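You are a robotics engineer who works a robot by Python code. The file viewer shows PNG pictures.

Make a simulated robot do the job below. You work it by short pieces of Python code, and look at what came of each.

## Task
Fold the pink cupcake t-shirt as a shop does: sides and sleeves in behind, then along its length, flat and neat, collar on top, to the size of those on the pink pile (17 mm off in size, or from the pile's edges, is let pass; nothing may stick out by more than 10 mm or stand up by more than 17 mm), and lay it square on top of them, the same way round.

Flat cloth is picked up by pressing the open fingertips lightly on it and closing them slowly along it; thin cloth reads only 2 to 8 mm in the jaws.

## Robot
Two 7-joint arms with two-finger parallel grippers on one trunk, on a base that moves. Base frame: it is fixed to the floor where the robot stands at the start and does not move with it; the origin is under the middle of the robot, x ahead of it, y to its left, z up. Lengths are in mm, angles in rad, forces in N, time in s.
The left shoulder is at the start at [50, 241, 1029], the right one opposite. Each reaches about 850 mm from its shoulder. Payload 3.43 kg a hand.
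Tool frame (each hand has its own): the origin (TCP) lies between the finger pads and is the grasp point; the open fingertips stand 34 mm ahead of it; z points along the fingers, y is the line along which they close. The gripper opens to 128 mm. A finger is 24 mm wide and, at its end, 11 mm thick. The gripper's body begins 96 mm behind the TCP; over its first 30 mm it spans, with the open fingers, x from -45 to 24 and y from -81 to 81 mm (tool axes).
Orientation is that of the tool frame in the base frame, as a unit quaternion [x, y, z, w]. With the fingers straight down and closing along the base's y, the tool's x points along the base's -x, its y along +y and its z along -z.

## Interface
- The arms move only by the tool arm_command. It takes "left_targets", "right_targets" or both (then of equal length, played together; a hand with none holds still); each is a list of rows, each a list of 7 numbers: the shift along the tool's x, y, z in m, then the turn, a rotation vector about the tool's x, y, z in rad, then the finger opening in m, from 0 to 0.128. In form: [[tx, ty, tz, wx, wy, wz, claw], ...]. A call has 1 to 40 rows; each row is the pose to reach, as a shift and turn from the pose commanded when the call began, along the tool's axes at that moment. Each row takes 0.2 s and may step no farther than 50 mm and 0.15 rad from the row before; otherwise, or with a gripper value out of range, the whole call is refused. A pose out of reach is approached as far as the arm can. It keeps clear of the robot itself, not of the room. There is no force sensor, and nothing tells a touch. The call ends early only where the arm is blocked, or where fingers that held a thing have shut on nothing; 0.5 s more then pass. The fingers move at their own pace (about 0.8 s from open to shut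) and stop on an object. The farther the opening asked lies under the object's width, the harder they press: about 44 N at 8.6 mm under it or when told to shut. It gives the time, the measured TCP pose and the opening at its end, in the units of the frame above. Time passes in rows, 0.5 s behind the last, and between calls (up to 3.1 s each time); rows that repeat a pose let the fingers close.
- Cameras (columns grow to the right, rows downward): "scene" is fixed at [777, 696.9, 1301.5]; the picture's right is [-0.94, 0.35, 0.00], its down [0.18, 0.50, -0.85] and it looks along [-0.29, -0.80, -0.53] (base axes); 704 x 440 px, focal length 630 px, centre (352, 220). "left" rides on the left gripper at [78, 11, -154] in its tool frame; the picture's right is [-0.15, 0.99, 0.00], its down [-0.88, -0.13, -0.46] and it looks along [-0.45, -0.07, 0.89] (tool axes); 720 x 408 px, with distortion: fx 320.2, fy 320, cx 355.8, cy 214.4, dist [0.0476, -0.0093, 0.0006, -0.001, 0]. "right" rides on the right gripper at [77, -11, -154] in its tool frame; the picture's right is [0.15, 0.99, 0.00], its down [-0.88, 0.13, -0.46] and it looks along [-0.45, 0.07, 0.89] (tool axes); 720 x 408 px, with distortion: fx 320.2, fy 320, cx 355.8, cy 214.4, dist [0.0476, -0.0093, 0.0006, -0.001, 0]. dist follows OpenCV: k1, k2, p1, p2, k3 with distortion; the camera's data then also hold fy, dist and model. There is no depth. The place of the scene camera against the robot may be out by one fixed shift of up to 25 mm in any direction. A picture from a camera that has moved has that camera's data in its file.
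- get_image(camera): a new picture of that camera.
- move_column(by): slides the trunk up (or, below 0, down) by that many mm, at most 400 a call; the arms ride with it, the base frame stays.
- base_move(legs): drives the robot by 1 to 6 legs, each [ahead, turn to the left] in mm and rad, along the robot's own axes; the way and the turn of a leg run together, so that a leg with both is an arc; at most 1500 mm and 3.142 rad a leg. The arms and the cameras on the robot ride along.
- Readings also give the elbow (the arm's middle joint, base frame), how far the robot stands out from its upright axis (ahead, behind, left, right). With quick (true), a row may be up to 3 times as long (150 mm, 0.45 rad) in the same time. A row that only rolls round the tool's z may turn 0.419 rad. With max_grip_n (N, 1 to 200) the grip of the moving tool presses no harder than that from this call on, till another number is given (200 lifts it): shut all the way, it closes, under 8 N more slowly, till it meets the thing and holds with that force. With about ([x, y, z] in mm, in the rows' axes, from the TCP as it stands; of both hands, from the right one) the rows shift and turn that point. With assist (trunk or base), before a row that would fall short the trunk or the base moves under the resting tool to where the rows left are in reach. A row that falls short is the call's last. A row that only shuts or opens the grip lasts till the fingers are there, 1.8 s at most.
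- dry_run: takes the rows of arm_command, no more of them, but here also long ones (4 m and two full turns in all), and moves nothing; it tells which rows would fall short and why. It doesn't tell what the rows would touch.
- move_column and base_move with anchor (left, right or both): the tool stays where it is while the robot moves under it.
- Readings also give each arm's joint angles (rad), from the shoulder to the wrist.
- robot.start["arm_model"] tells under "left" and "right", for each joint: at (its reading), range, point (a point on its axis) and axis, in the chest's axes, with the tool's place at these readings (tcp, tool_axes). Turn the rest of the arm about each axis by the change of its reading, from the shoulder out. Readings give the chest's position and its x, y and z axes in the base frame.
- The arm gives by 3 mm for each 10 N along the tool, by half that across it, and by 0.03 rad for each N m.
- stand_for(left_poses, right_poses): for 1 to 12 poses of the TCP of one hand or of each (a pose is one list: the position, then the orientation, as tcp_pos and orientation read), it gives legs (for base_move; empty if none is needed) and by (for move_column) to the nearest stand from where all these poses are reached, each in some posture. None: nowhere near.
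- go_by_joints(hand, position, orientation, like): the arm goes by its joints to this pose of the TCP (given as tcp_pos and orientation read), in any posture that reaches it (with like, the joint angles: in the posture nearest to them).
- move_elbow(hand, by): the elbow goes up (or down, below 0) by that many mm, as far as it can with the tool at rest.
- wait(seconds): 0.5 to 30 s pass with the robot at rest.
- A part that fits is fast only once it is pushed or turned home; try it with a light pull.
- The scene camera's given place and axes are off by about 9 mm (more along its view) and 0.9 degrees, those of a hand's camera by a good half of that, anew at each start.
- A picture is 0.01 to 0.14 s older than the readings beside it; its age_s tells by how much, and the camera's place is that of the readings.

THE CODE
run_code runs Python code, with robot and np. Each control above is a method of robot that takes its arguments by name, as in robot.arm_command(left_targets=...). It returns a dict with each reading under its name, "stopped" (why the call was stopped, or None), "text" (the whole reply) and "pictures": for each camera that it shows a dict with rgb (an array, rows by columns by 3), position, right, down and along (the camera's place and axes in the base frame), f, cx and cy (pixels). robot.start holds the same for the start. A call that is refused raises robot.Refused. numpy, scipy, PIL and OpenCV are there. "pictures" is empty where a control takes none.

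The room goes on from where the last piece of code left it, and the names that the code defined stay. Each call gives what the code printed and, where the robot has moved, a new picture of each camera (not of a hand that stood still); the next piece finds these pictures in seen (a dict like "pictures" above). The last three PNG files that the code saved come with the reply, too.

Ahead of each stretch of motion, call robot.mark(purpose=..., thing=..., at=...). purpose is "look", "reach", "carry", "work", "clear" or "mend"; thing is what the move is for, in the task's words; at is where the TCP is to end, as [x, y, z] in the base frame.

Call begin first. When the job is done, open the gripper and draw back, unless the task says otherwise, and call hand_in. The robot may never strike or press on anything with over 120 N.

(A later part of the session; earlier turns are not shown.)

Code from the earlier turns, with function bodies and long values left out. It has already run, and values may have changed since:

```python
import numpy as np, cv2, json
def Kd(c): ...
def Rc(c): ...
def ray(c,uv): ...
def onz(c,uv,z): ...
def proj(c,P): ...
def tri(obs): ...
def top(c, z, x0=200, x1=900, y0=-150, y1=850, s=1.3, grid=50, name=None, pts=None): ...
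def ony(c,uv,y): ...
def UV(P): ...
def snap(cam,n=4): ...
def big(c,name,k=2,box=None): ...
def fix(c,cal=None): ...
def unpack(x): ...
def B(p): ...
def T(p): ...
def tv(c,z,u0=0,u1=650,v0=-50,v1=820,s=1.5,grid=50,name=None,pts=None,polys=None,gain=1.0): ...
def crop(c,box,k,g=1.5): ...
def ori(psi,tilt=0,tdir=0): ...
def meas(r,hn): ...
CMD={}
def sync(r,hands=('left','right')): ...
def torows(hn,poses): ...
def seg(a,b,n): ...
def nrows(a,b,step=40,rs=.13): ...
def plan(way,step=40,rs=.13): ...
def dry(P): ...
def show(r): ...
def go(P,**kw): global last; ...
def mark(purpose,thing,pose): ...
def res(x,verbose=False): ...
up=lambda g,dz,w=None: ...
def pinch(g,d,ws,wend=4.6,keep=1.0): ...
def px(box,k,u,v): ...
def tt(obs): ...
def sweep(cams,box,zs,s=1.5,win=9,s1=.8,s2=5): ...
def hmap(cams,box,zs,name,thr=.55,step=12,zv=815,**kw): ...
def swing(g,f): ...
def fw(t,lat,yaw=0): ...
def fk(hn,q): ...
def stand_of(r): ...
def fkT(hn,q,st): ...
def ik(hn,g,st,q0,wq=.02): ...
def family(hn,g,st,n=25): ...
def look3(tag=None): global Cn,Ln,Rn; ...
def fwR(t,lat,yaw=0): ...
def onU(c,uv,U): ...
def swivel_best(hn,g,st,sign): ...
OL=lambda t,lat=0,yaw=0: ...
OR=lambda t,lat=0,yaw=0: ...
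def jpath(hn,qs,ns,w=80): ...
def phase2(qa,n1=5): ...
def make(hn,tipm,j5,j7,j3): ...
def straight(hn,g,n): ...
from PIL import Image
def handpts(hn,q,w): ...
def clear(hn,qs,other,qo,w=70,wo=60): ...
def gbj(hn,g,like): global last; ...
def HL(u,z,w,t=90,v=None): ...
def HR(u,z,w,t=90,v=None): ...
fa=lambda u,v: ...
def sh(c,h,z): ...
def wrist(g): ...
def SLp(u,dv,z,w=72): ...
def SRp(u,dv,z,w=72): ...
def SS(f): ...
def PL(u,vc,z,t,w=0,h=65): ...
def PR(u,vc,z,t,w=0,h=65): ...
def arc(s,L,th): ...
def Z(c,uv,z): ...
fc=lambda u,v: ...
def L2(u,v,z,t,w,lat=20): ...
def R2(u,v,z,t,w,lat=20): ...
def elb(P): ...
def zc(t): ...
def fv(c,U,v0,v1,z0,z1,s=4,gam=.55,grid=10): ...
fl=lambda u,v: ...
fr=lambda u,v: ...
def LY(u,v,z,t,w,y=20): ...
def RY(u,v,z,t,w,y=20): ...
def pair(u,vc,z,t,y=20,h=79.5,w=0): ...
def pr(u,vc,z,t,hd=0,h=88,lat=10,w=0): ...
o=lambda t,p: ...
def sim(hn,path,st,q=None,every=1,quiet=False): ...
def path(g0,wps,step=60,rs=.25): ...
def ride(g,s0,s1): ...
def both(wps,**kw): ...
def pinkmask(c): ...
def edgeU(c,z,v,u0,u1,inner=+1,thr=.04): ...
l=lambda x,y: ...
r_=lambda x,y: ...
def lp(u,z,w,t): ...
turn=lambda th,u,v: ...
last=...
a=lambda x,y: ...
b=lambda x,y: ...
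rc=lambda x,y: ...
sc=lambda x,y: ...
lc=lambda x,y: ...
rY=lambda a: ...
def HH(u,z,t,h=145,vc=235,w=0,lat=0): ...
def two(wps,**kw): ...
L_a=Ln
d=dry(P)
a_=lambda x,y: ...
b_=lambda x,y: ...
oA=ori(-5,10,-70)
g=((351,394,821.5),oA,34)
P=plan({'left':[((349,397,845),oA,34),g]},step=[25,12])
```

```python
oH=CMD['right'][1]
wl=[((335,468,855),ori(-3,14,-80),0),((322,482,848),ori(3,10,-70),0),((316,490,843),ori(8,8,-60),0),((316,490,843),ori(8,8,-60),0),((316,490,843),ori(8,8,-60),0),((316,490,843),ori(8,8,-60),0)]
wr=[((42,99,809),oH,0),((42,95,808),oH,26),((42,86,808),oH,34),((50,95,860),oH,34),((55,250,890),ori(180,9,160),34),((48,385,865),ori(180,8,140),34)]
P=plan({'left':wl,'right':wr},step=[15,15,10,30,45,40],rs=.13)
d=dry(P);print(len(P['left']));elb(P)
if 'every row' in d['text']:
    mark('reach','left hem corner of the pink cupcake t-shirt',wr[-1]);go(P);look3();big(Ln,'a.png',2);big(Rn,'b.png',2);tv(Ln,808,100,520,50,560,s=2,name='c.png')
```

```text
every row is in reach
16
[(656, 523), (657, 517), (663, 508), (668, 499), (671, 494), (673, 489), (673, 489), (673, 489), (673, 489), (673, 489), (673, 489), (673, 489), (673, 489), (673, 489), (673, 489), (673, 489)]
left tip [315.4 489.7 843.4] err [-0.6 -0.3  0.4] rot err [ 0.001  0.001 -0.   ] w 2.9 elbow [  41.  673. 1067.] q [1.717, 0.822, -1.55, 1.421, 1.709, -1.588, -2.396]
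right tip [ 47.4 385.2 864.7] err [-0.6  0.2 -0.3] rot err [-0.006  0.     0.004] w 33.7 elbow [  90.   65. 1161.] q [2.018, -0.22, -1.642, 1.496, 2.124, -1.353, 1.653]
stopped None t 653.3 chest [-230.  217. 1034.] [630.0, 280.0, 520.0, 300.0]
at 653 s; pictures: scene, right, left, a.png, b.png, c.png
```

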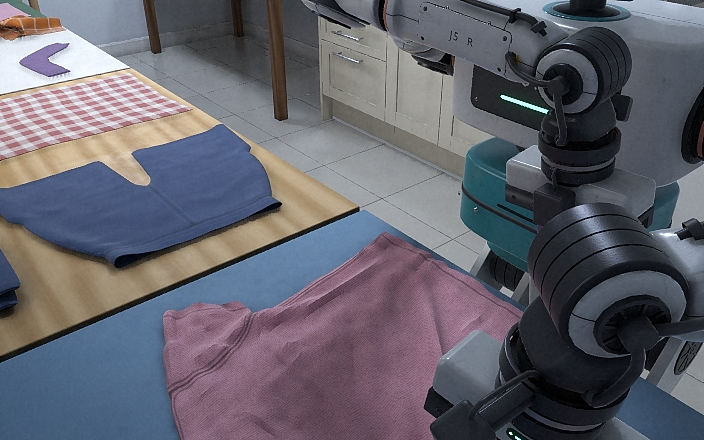

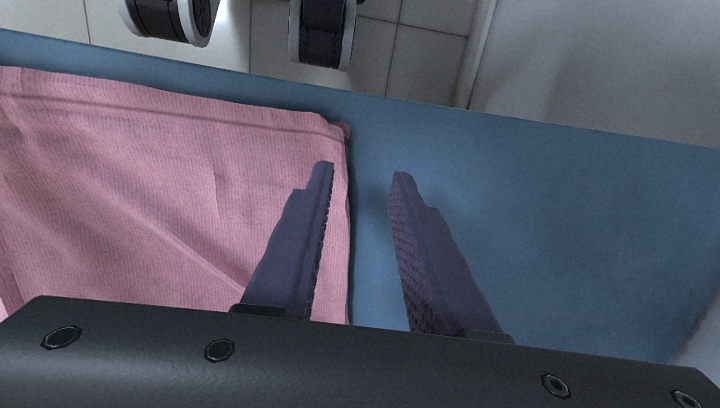

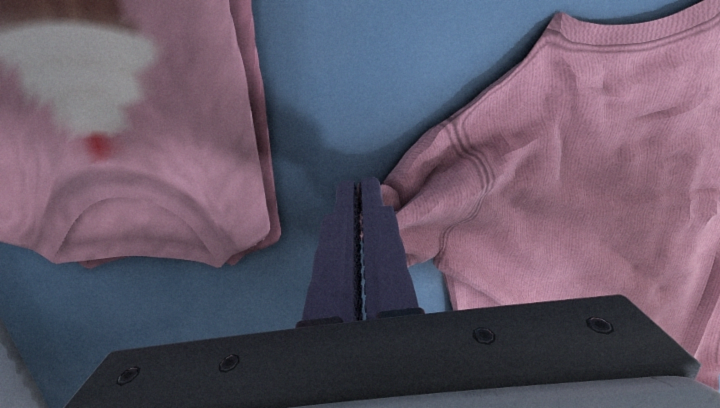

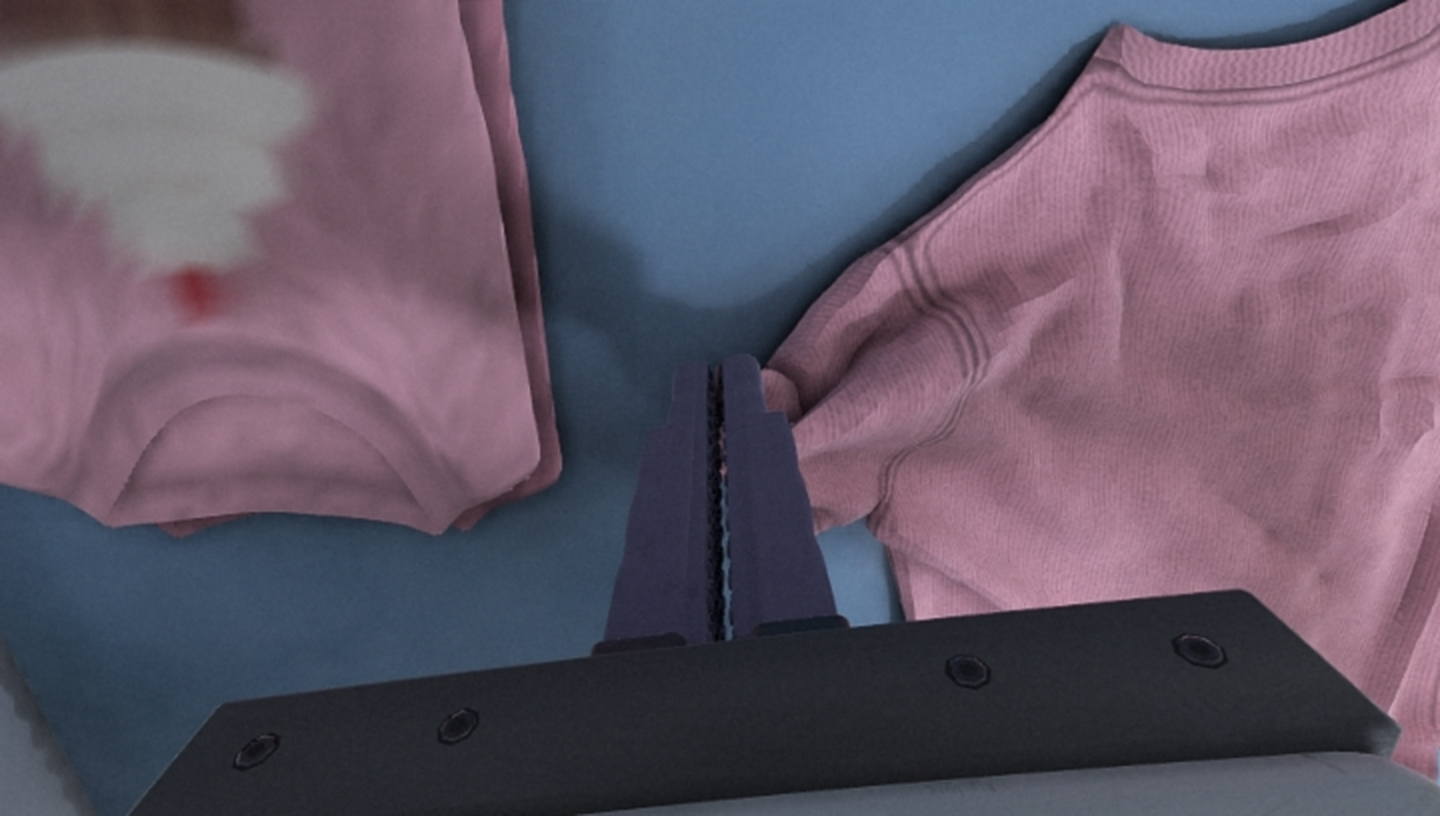

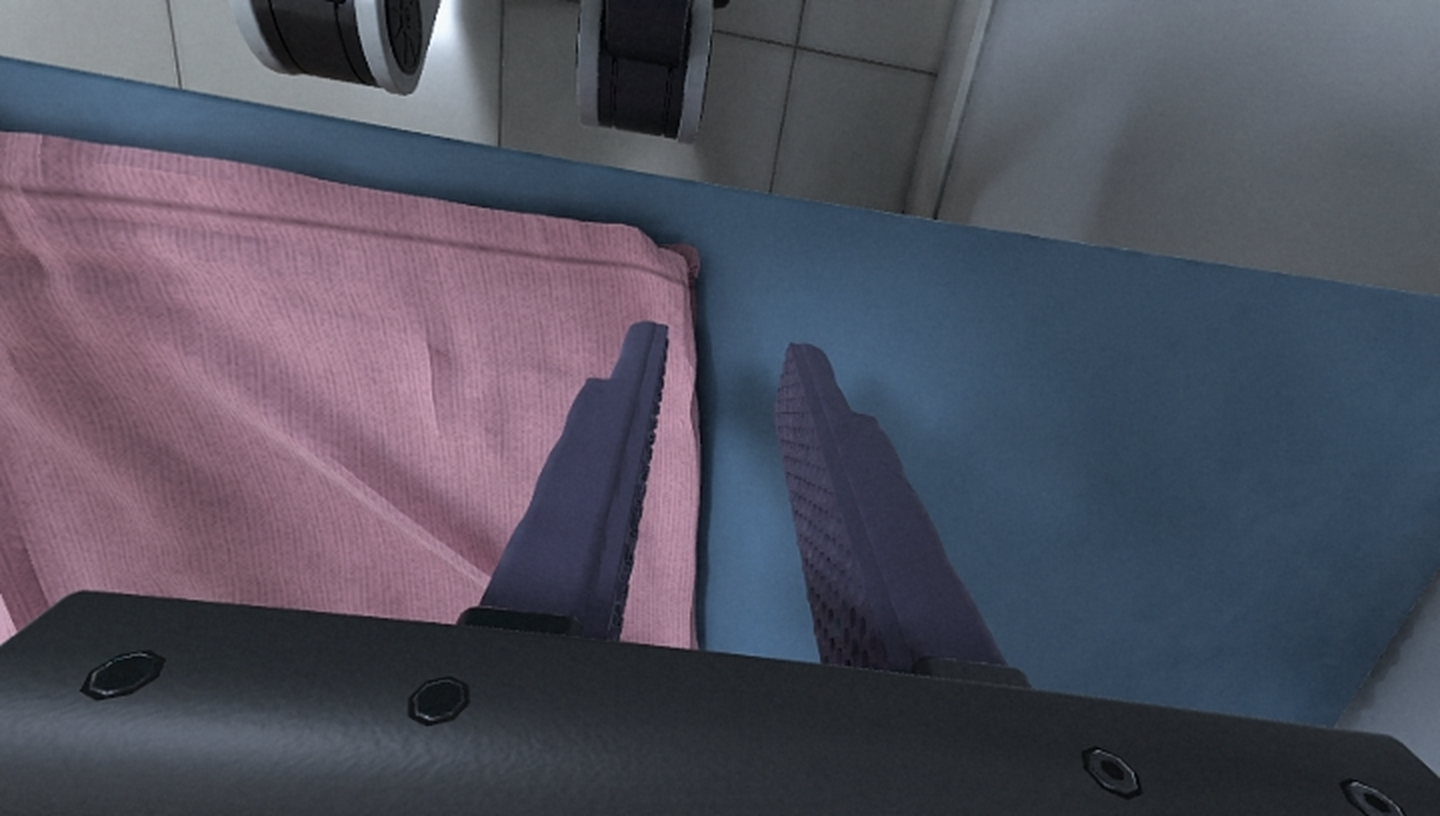

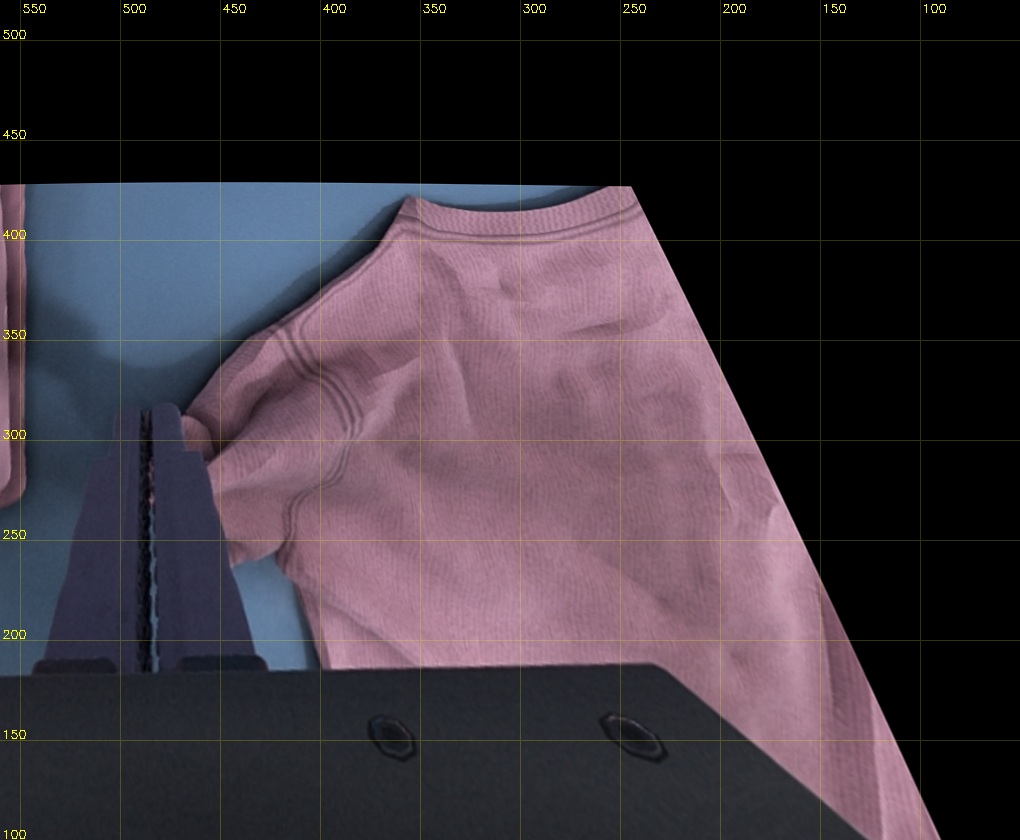

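```python
im=Ln['rgb'];Image.fromarray((255*(im[100:300,340:520]/255.)**.7).astype(np.uint8)).resize((1080,1200),Image.LANCZOS).save('a.png');tv(Rn,805,-10,150,250,450,s=5,grid=20,name='b.png');tv(Cn,805,-10,450,0,400,s=2.2,name='c.png')
```

```text
at 653 s; pictures: a.png, b.png, c.png
```

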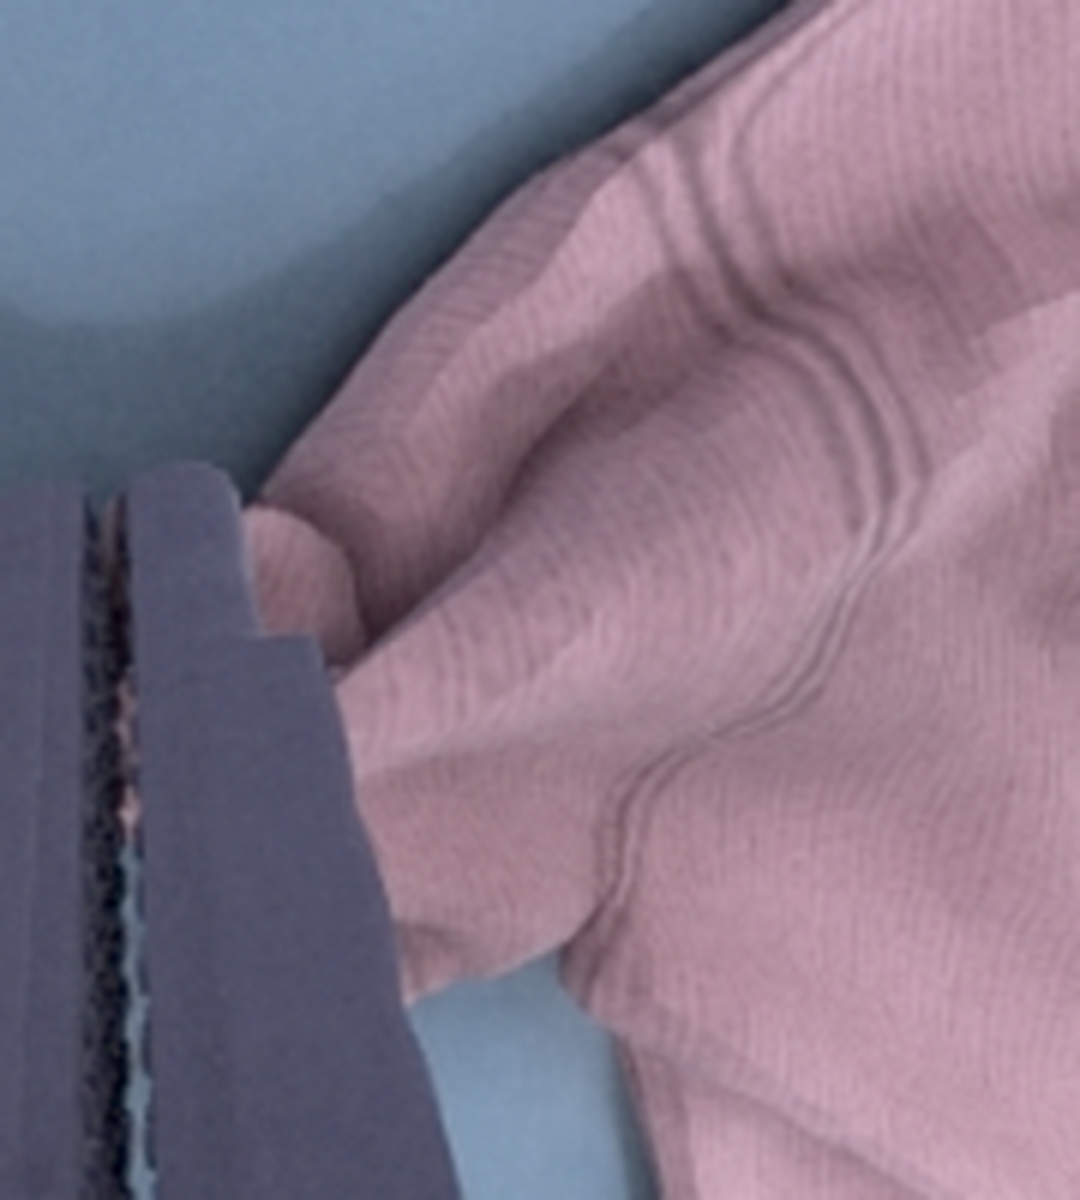

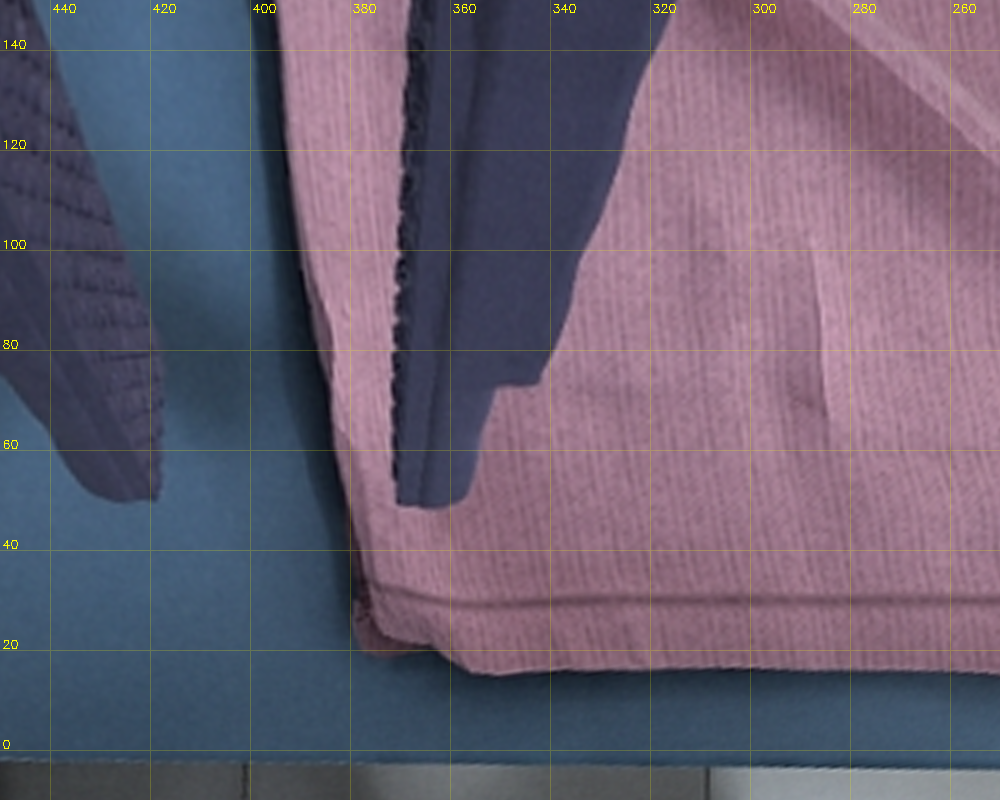

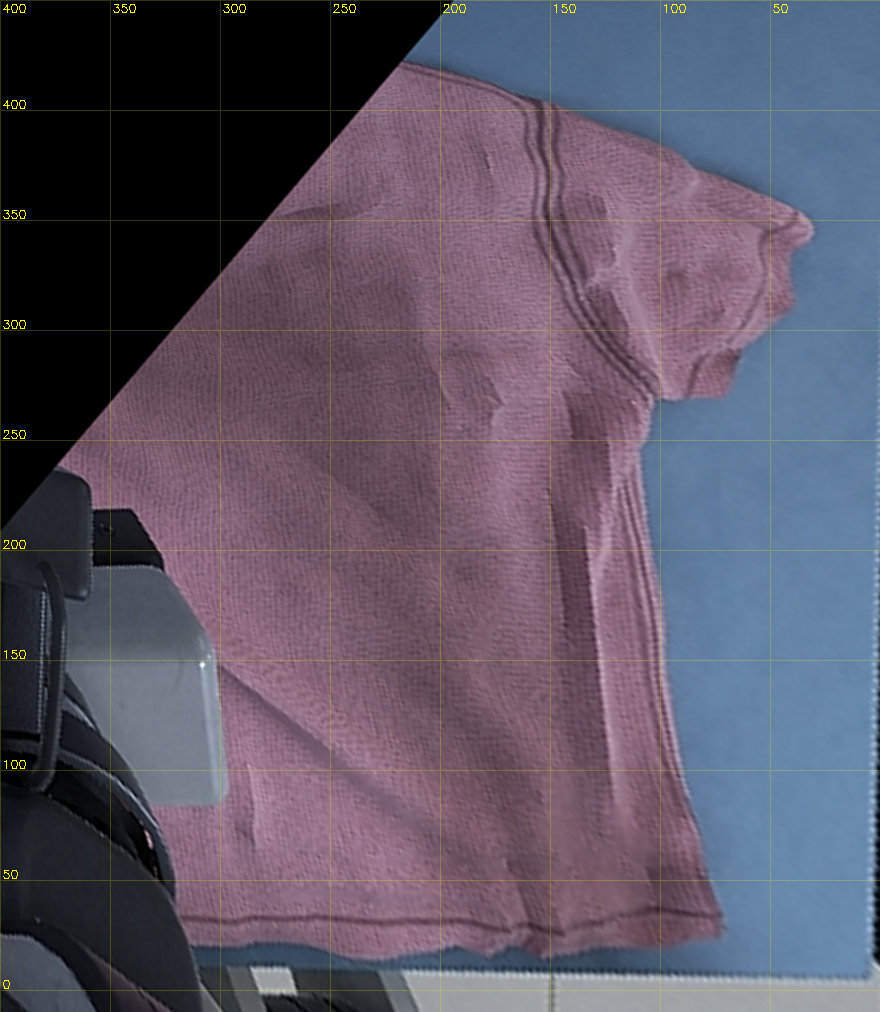

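```python
oH=ori(180,3,-90)
gr=((36,376,801.5),oH,26)
oA=CMD['left'][1]
P=plan({'right':[((38,377,820),oH,26),gr]},step=[30,10]);P['right']+=pinch(gr,(0,1,0),[22,18,14,10,0,0],keep=0.4)
d=dry(P)
if 'every row' in d['text']:
    mark('reach','left hem corner of the pink cupcake t-shirt',gr);go(P)
    if last['right_width']>1.5:
        oH2=ori(180,5,-90)
        wr=[((34,388,822),oH2,0),((28,408,822),oH2,0),((28,408,820),oH2,0),((28,408,820),oH2,0),((28,408,820),oH2,0),((28,408,820),oH2,0)]
        wl=[((326,486,838),oA,0),((338,478,826),oA,0),((340,477,818),oA,0),((340,478,818),oA,26),((342,482,820),oA,36),((335,470,895),ori(5,10,-20),32)]
        P=plan({'left':wl,'right':wr},step=[12,10,10,10,10,30]);mark('mend','left sleeve of the pink cupcake t-shirt',wl[-1]);go(P)
    look3();big(Ln,'a.png',2);big(Rn,'b.png',2);tv(Ln,808,100,520,50,560,s=2,name='c.png')
```

```text
right hand would fall short: row 2, 3, 4, 5, 6, 7, 8, 9, 10 (row 2: the arm would meet the robot's body; short by 24.0 mm and 0.087 rad; no clear posture reaches the last pose from here; it does with the tool turned by [0.105, 0.244, -0.017] rad about the base axes; with assist the robot looks for a place from which the rows are in reach)
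at 653 s; pictures: scene
```

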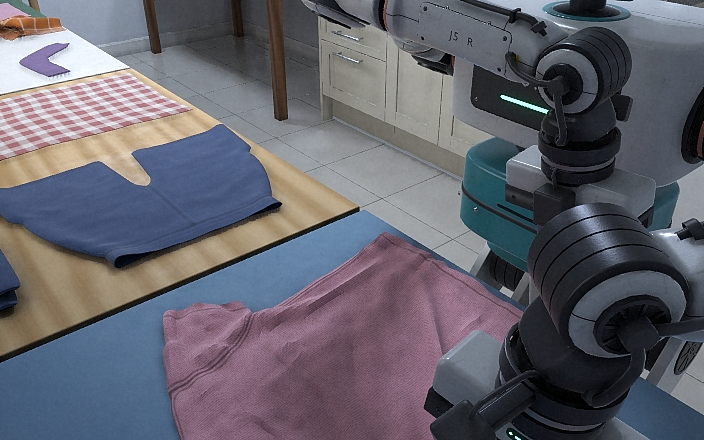

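```python
oH=ori(180,12,194)
gr=((36,376,803.6),oH,26)
P=plan({'right':[((38,377,822),oH,26),gr]},step=[30,10]);P['right']+=pinch(gr,(0,1,0),[22,18,14,10,0,0],keep=0.4)
oH2=ori(180,15,194)
d=dry({'right':P['right']+[((34,388,822),oH2,0),((28,408,822),oH2,0)]})
if 'every row' in d['text']:
    mark('reach','left hem corner of the pink cupcake t-shirt',gr);go(P)
    if last['right_width']>1.5:
        wr=[((34,388,822),oH2,0),((28,408,822),oH2,0),((28,408,820),oH2,0),((28,408,820),oH2,0),((28,408,820),oH2,0),((28,408,820),oH2,0)]
        wl=[((326,486,838),oA,0),((338,478,826),oA,0),((340,477,818),oA,0),((340,478,818),oA,26),((342,482,820),oA,36),((335,470,895),ori(5,10,-20),32)]
        P=plan({'left':wl,'right':wr},step=[12,10,10,10,10,30]);mark('mend','left sleeve of the pink cupcake t-shirt',wl[-1]);go(P)
    look3();big(Ln,'a.png',2);big(Rn,'b.png',2);tv(Ln,808,100,520,50,560,s=2,name='c.png')
```

```text
right hand would fall short: row 2, 3, 4, 9, 10, 11, 12 (row 2: the arm would meet the robot's body; short by 15.0 mm and 0.052 rad; no clear posture reaches the last pose from here; it does with the tool turned by [0.105, 0.227, -0.052] rad about the base axes; with assist the robot looks for a place from which the rows are in reach)
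at 653 s; pictures: scene
```

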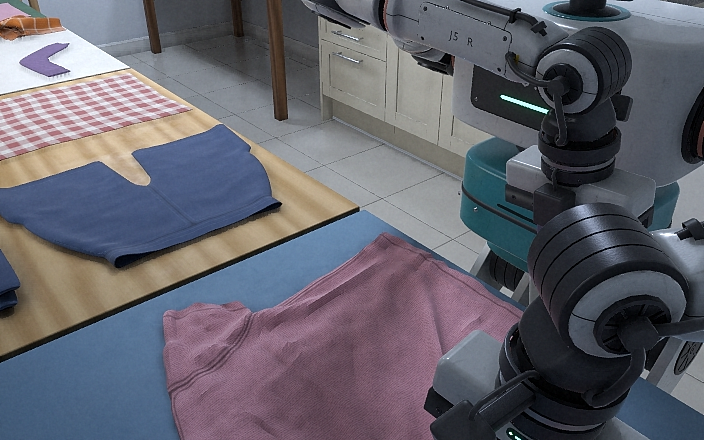

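```python
for tl_,td in ((9,140),(11,135),(13,130)):
    oH=ori(180,tl_,td)
    gr=((36,377,804.5),oH,26)
    P=plan({'right':[((38,377,822),oH,26),gr]},step=[30,10]);P['right']+=pinch(gr,(0,1,0),[22,18,14,10,0,0],keep=0.4)
    oH2=ori(180,20,115)
    d=dry({'right':P['right']+path(P['right'][-1],[((34,388,822),ori(180,15,122),0),((28,408,822),oH2,0)],12,.1)})
```

```text
every row is in reach
every row is in reach
every row is in reach
at 653 s; pictures: scene
```

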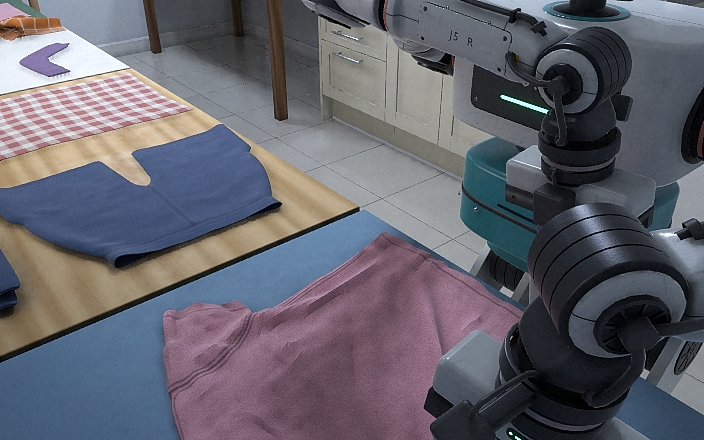

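```python
oH=ori(180,9,140)
gr=((36,376,804.3),oH,26)
P=plan({'right':[((38,377,822),oH,26),gr]},step=[30,10]);P['right']+=[up(w_,dz) for w_,dz in zip(pinch(gr,(0,1,0),[22,18,14,10,0,0],keep=0.4),[-.2,-.4,-.6,-.8,-1,-1])]
oH2=ori(180,20,115)
mark('reach','left hem corner of the pink cupcake t-shirt',gr);go(P)
if last['right_width']>1.5:
    wr=[((34,388,822),ori(180,15,122),0),((28,408,822),oH2,0),((28,408,820),oH2,0),((28,408,820),oH2,0),((28,408,820),oH2,0),((28,408,820),oH2,0)]
    wl=[((326,486,838),oA,0),((338,478,826),oA,0),((340,477,818),oA,0),((340,478,818),oA,26),((342,482,820),oA,36),((335,470,895),ori(5,10,-20),32)]
    P=plan({'left':wl,'right':wr},step=[12,10,10,10,10,30],rs=.1);mark('mend','left sleeve of the pink cupcake t-shirt',wl[-1]);go(P)
look3();big(Ln,'a.png',2);big(Rn,'b.png',2);tv(Ln,808,100,520,50,560,s=2,name='c.png')
```

```text
left tip [315.3 489.8 843.5] err [-0.7 -0.2  0.5] rot err [ 0.001 -0.001 -0.   ] w 2.9 elbow [  41.  673. 1067.] q [1.716, 0.822, -1.55, 1.421, 1.709, -1.587, -2.398]
right tip [ 35.9 380.7 804.5] err [-0.1  0.4  1.2] rot err [-0.003 -0.001  0.003] w 2.7 elbow [ 101.   63. 1136.] q [1.932, -0.216, -1.737, 1.599, 2.032, -1.215, 1.714]
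stopped None t 656.6 chest [-230.  217. 1034.] [630.0, 280.0, 520.0, 300.0]
left tip [334.5 470.1 895.1] err [-0.5  0.1  0.1] rot err [-0.003  0.    -0.003] w 33.7 elbow [  52.  655. 1092.] q [1.808, 0.747, -1.532, 1.414, 1.66, -1.628, -2.382]
right tip [ 27.9 408.  819.4] err [-0.1  0.  -0.6] rot err [-0.004 -0.003 -0.004] w 2.7 elbow [ 109.   33. 1133.] q [1.909, -0.119, -1.712, 1.721, 1.969, -1.016, 1.756]
stopped None t 659.0 chest [-230.  217. 1035.] [630.0, 280.0, 500.0, 300.0]
at 659 s; pictures: scene, right, left, a.png, b.png, c.png
```

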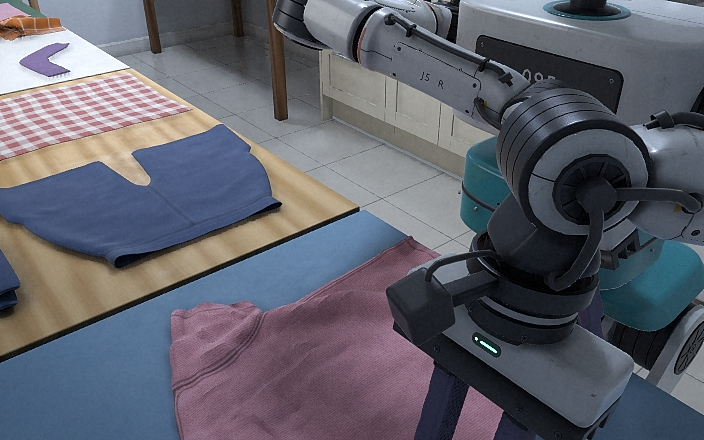

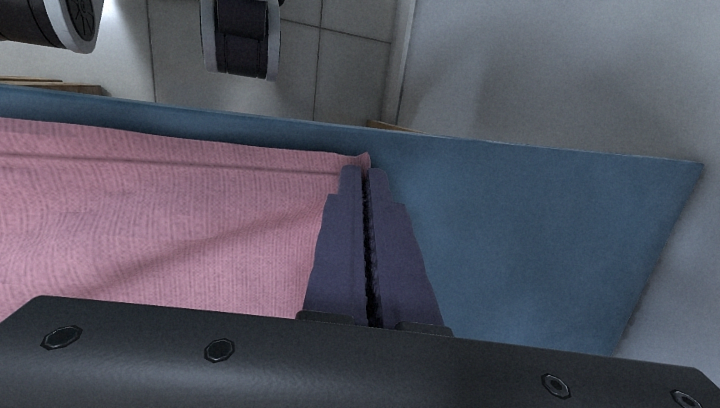

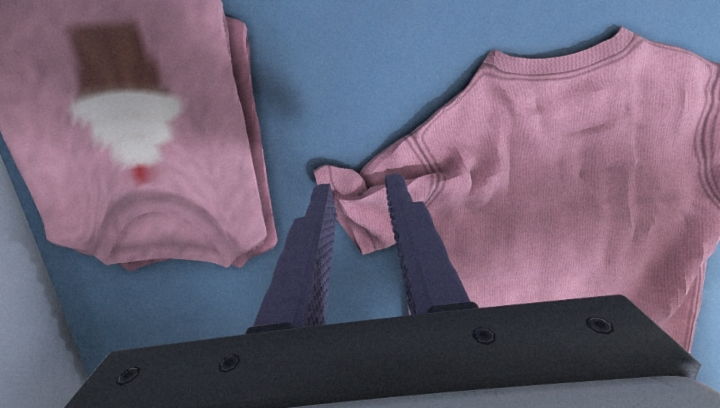

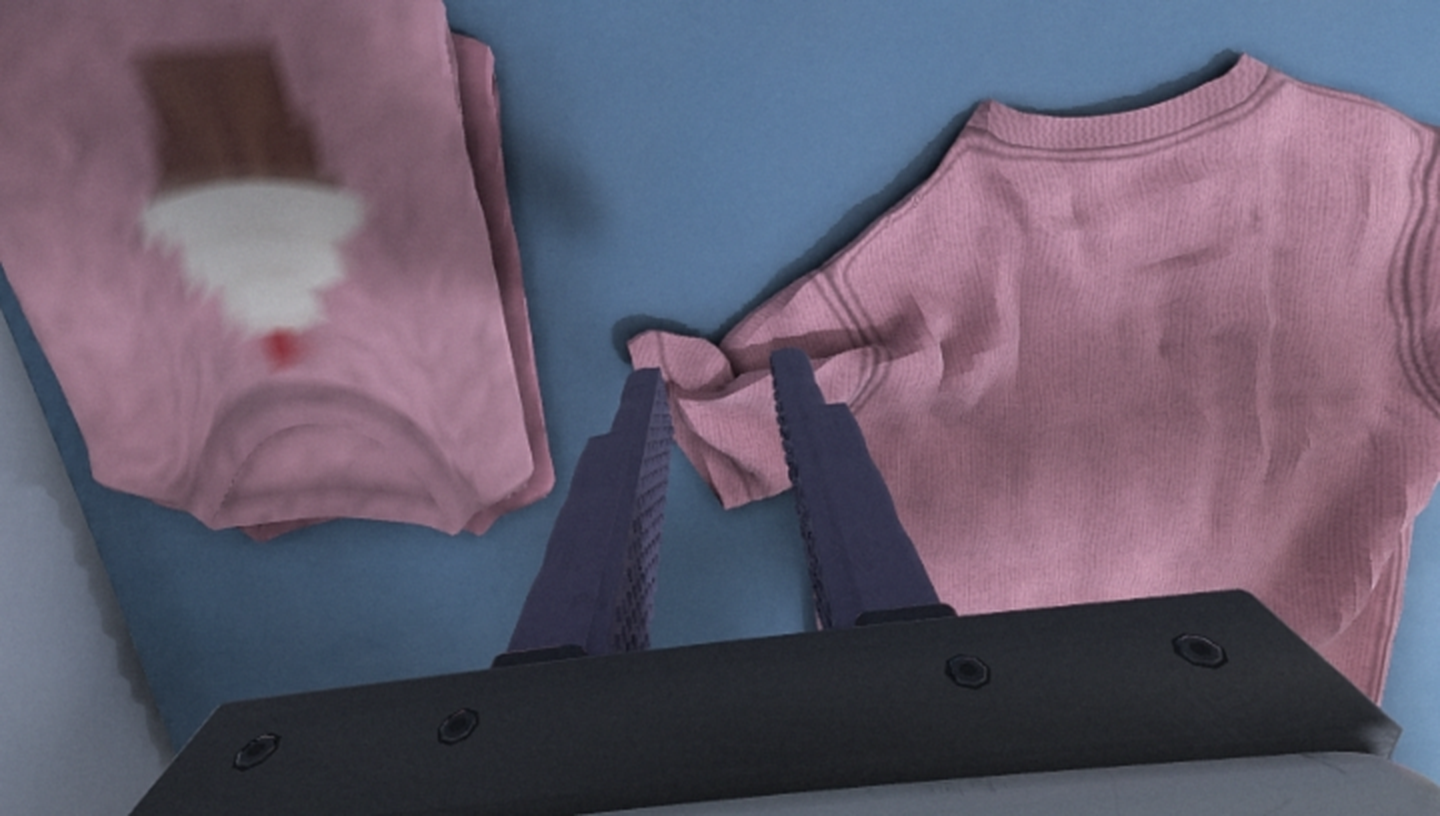

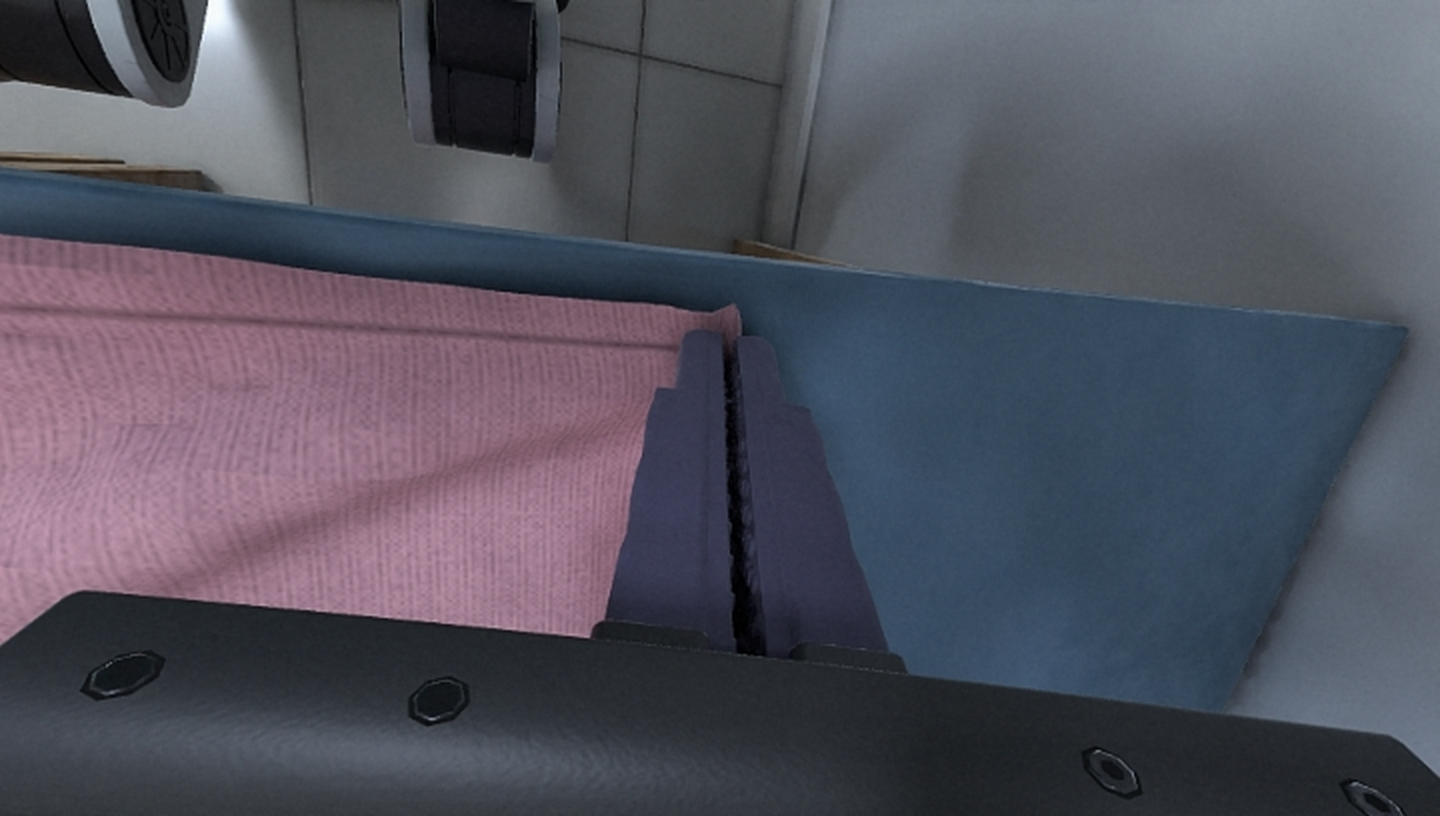

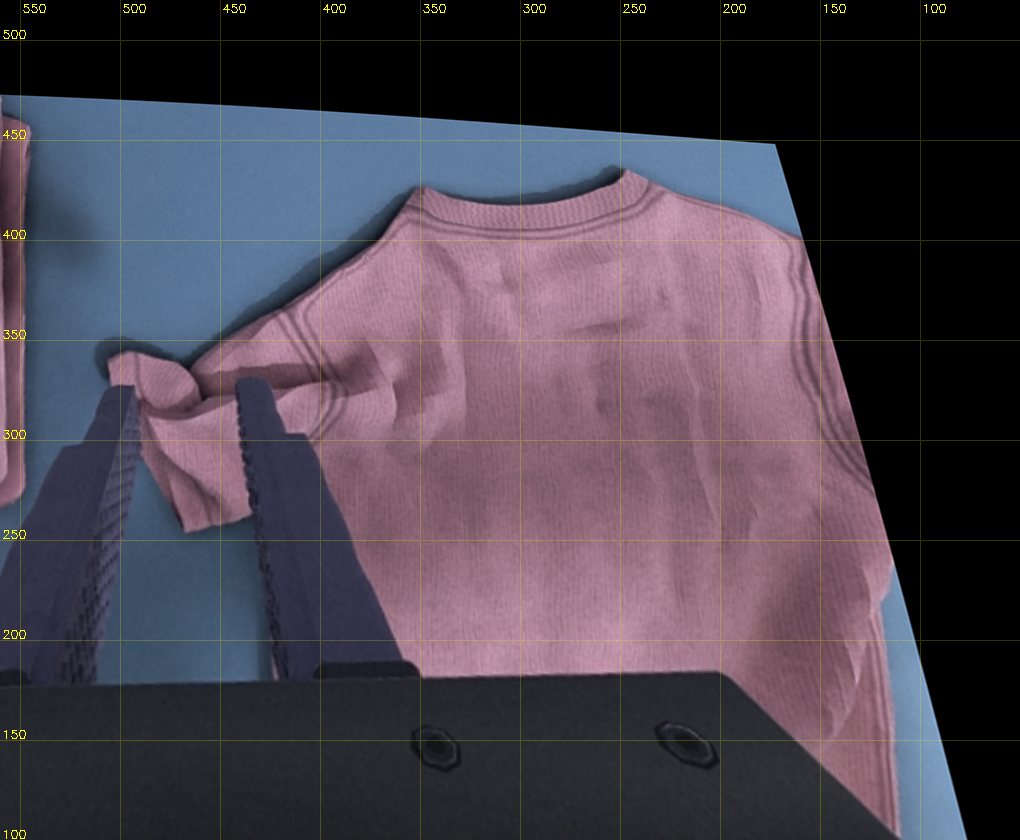

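```python
im=Ln['rgb'];Image.fromarray((255*(im[120:270,300:470]/255.)**.7).astype(np.uint8)).resize((1190,1050),Image.LANCZOS).save('a.png');L_a=Ln
```

```text
at 659 s; pictures: a.png
```

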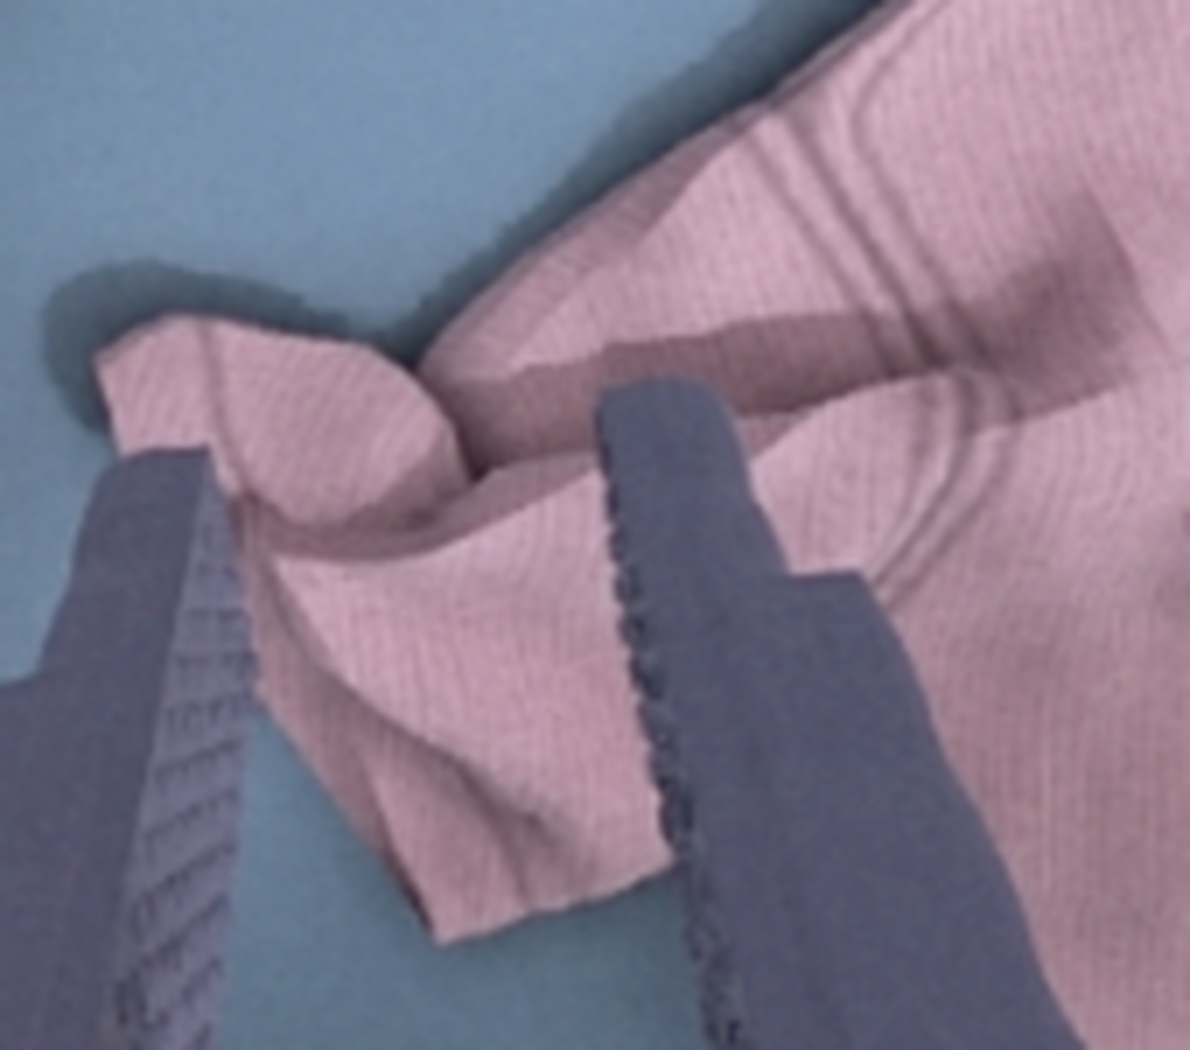

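```python
oA=ori(108,4,200)
g=((351,425,802.3),oA,30)
P=plan({'left':[((345,445,870),ori(65,5,-90),30),((351,427,830),oA,30),g]},step=[30,30,14],rs=.14)
n_=np.array([np.cos(np.radians(18)),np.sin(np.radians(18)),0])
P['left']+=pinch(g,n_,[25,20,15,10,0,0],keep=0.4)
P2=path(P['left'][-1],[((368,428,825),ori(106,6,0),0),((398,420,835),ori(100,12,0),0)],12,.1)
d=dry({'left':P['left']+P2});print(len(P['left']))
if 'every row' in d['text']:
    mark('mend','left shoulder of the pink cupcake t-shirt',g);go(P)
    if last['left_width']>1.5: go({'left':P2})
    look3();big(Ln,'a.png',2);big(Cn,'b.png',2);tv(Ln,808,100,520,50,560,s=2,name='c.png')
```

```text
every row is in reach
22
left tip [355.4 426.6 803.1] err [-0.5  0.   0.8] rot err [-0.001  0.003  0.004] w 2.6 elbow [ 106.  570. 1062.] q [1.674, 0.429, -1.646, 0.976, 1.724, -1.644, -0.709]
right tip [ 27.5 407.9 819.4] err [-0.5 -0.1 -0.6] rot err [-0.004 -0.003 -0.002] w 2.7 elbow [ 109.   33. 1133.] q [1.909, -0.119, -1.71, 1.721, 1.969, -1.016, 1.756]
stopped None t 664.0 chest [-231.  217. 1034.] [670.0, 280.0, 420.0, 300.0]
left tip [397.5 420.3 834.5] err [-0.5  0.3 -0.5] rot err [ 0.003  0.002 -0.002] w 2.6 elbow [  96.  591. 1081.] q [1.747, 0.501, -1.665, 1.182, 1.587, -1.461, -0.721]
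right tip [ 28.1 408.1 819.5] err [ 0.1  0.1 -0.5] rot err [-0.005 -0.005 -0.004] w 2.7 elbow [ 109.   33. 1133.] q [1.911, -0.119, -1.71, 1.721, 1.969, -1.018, 1.756]
stopped None t 665.6 chest [-230.  217. 1034.] [670.0, 280.0, 440.0, 300.0]
at 666 s; pictures: scene, left, a.png, b.png, c.png
```

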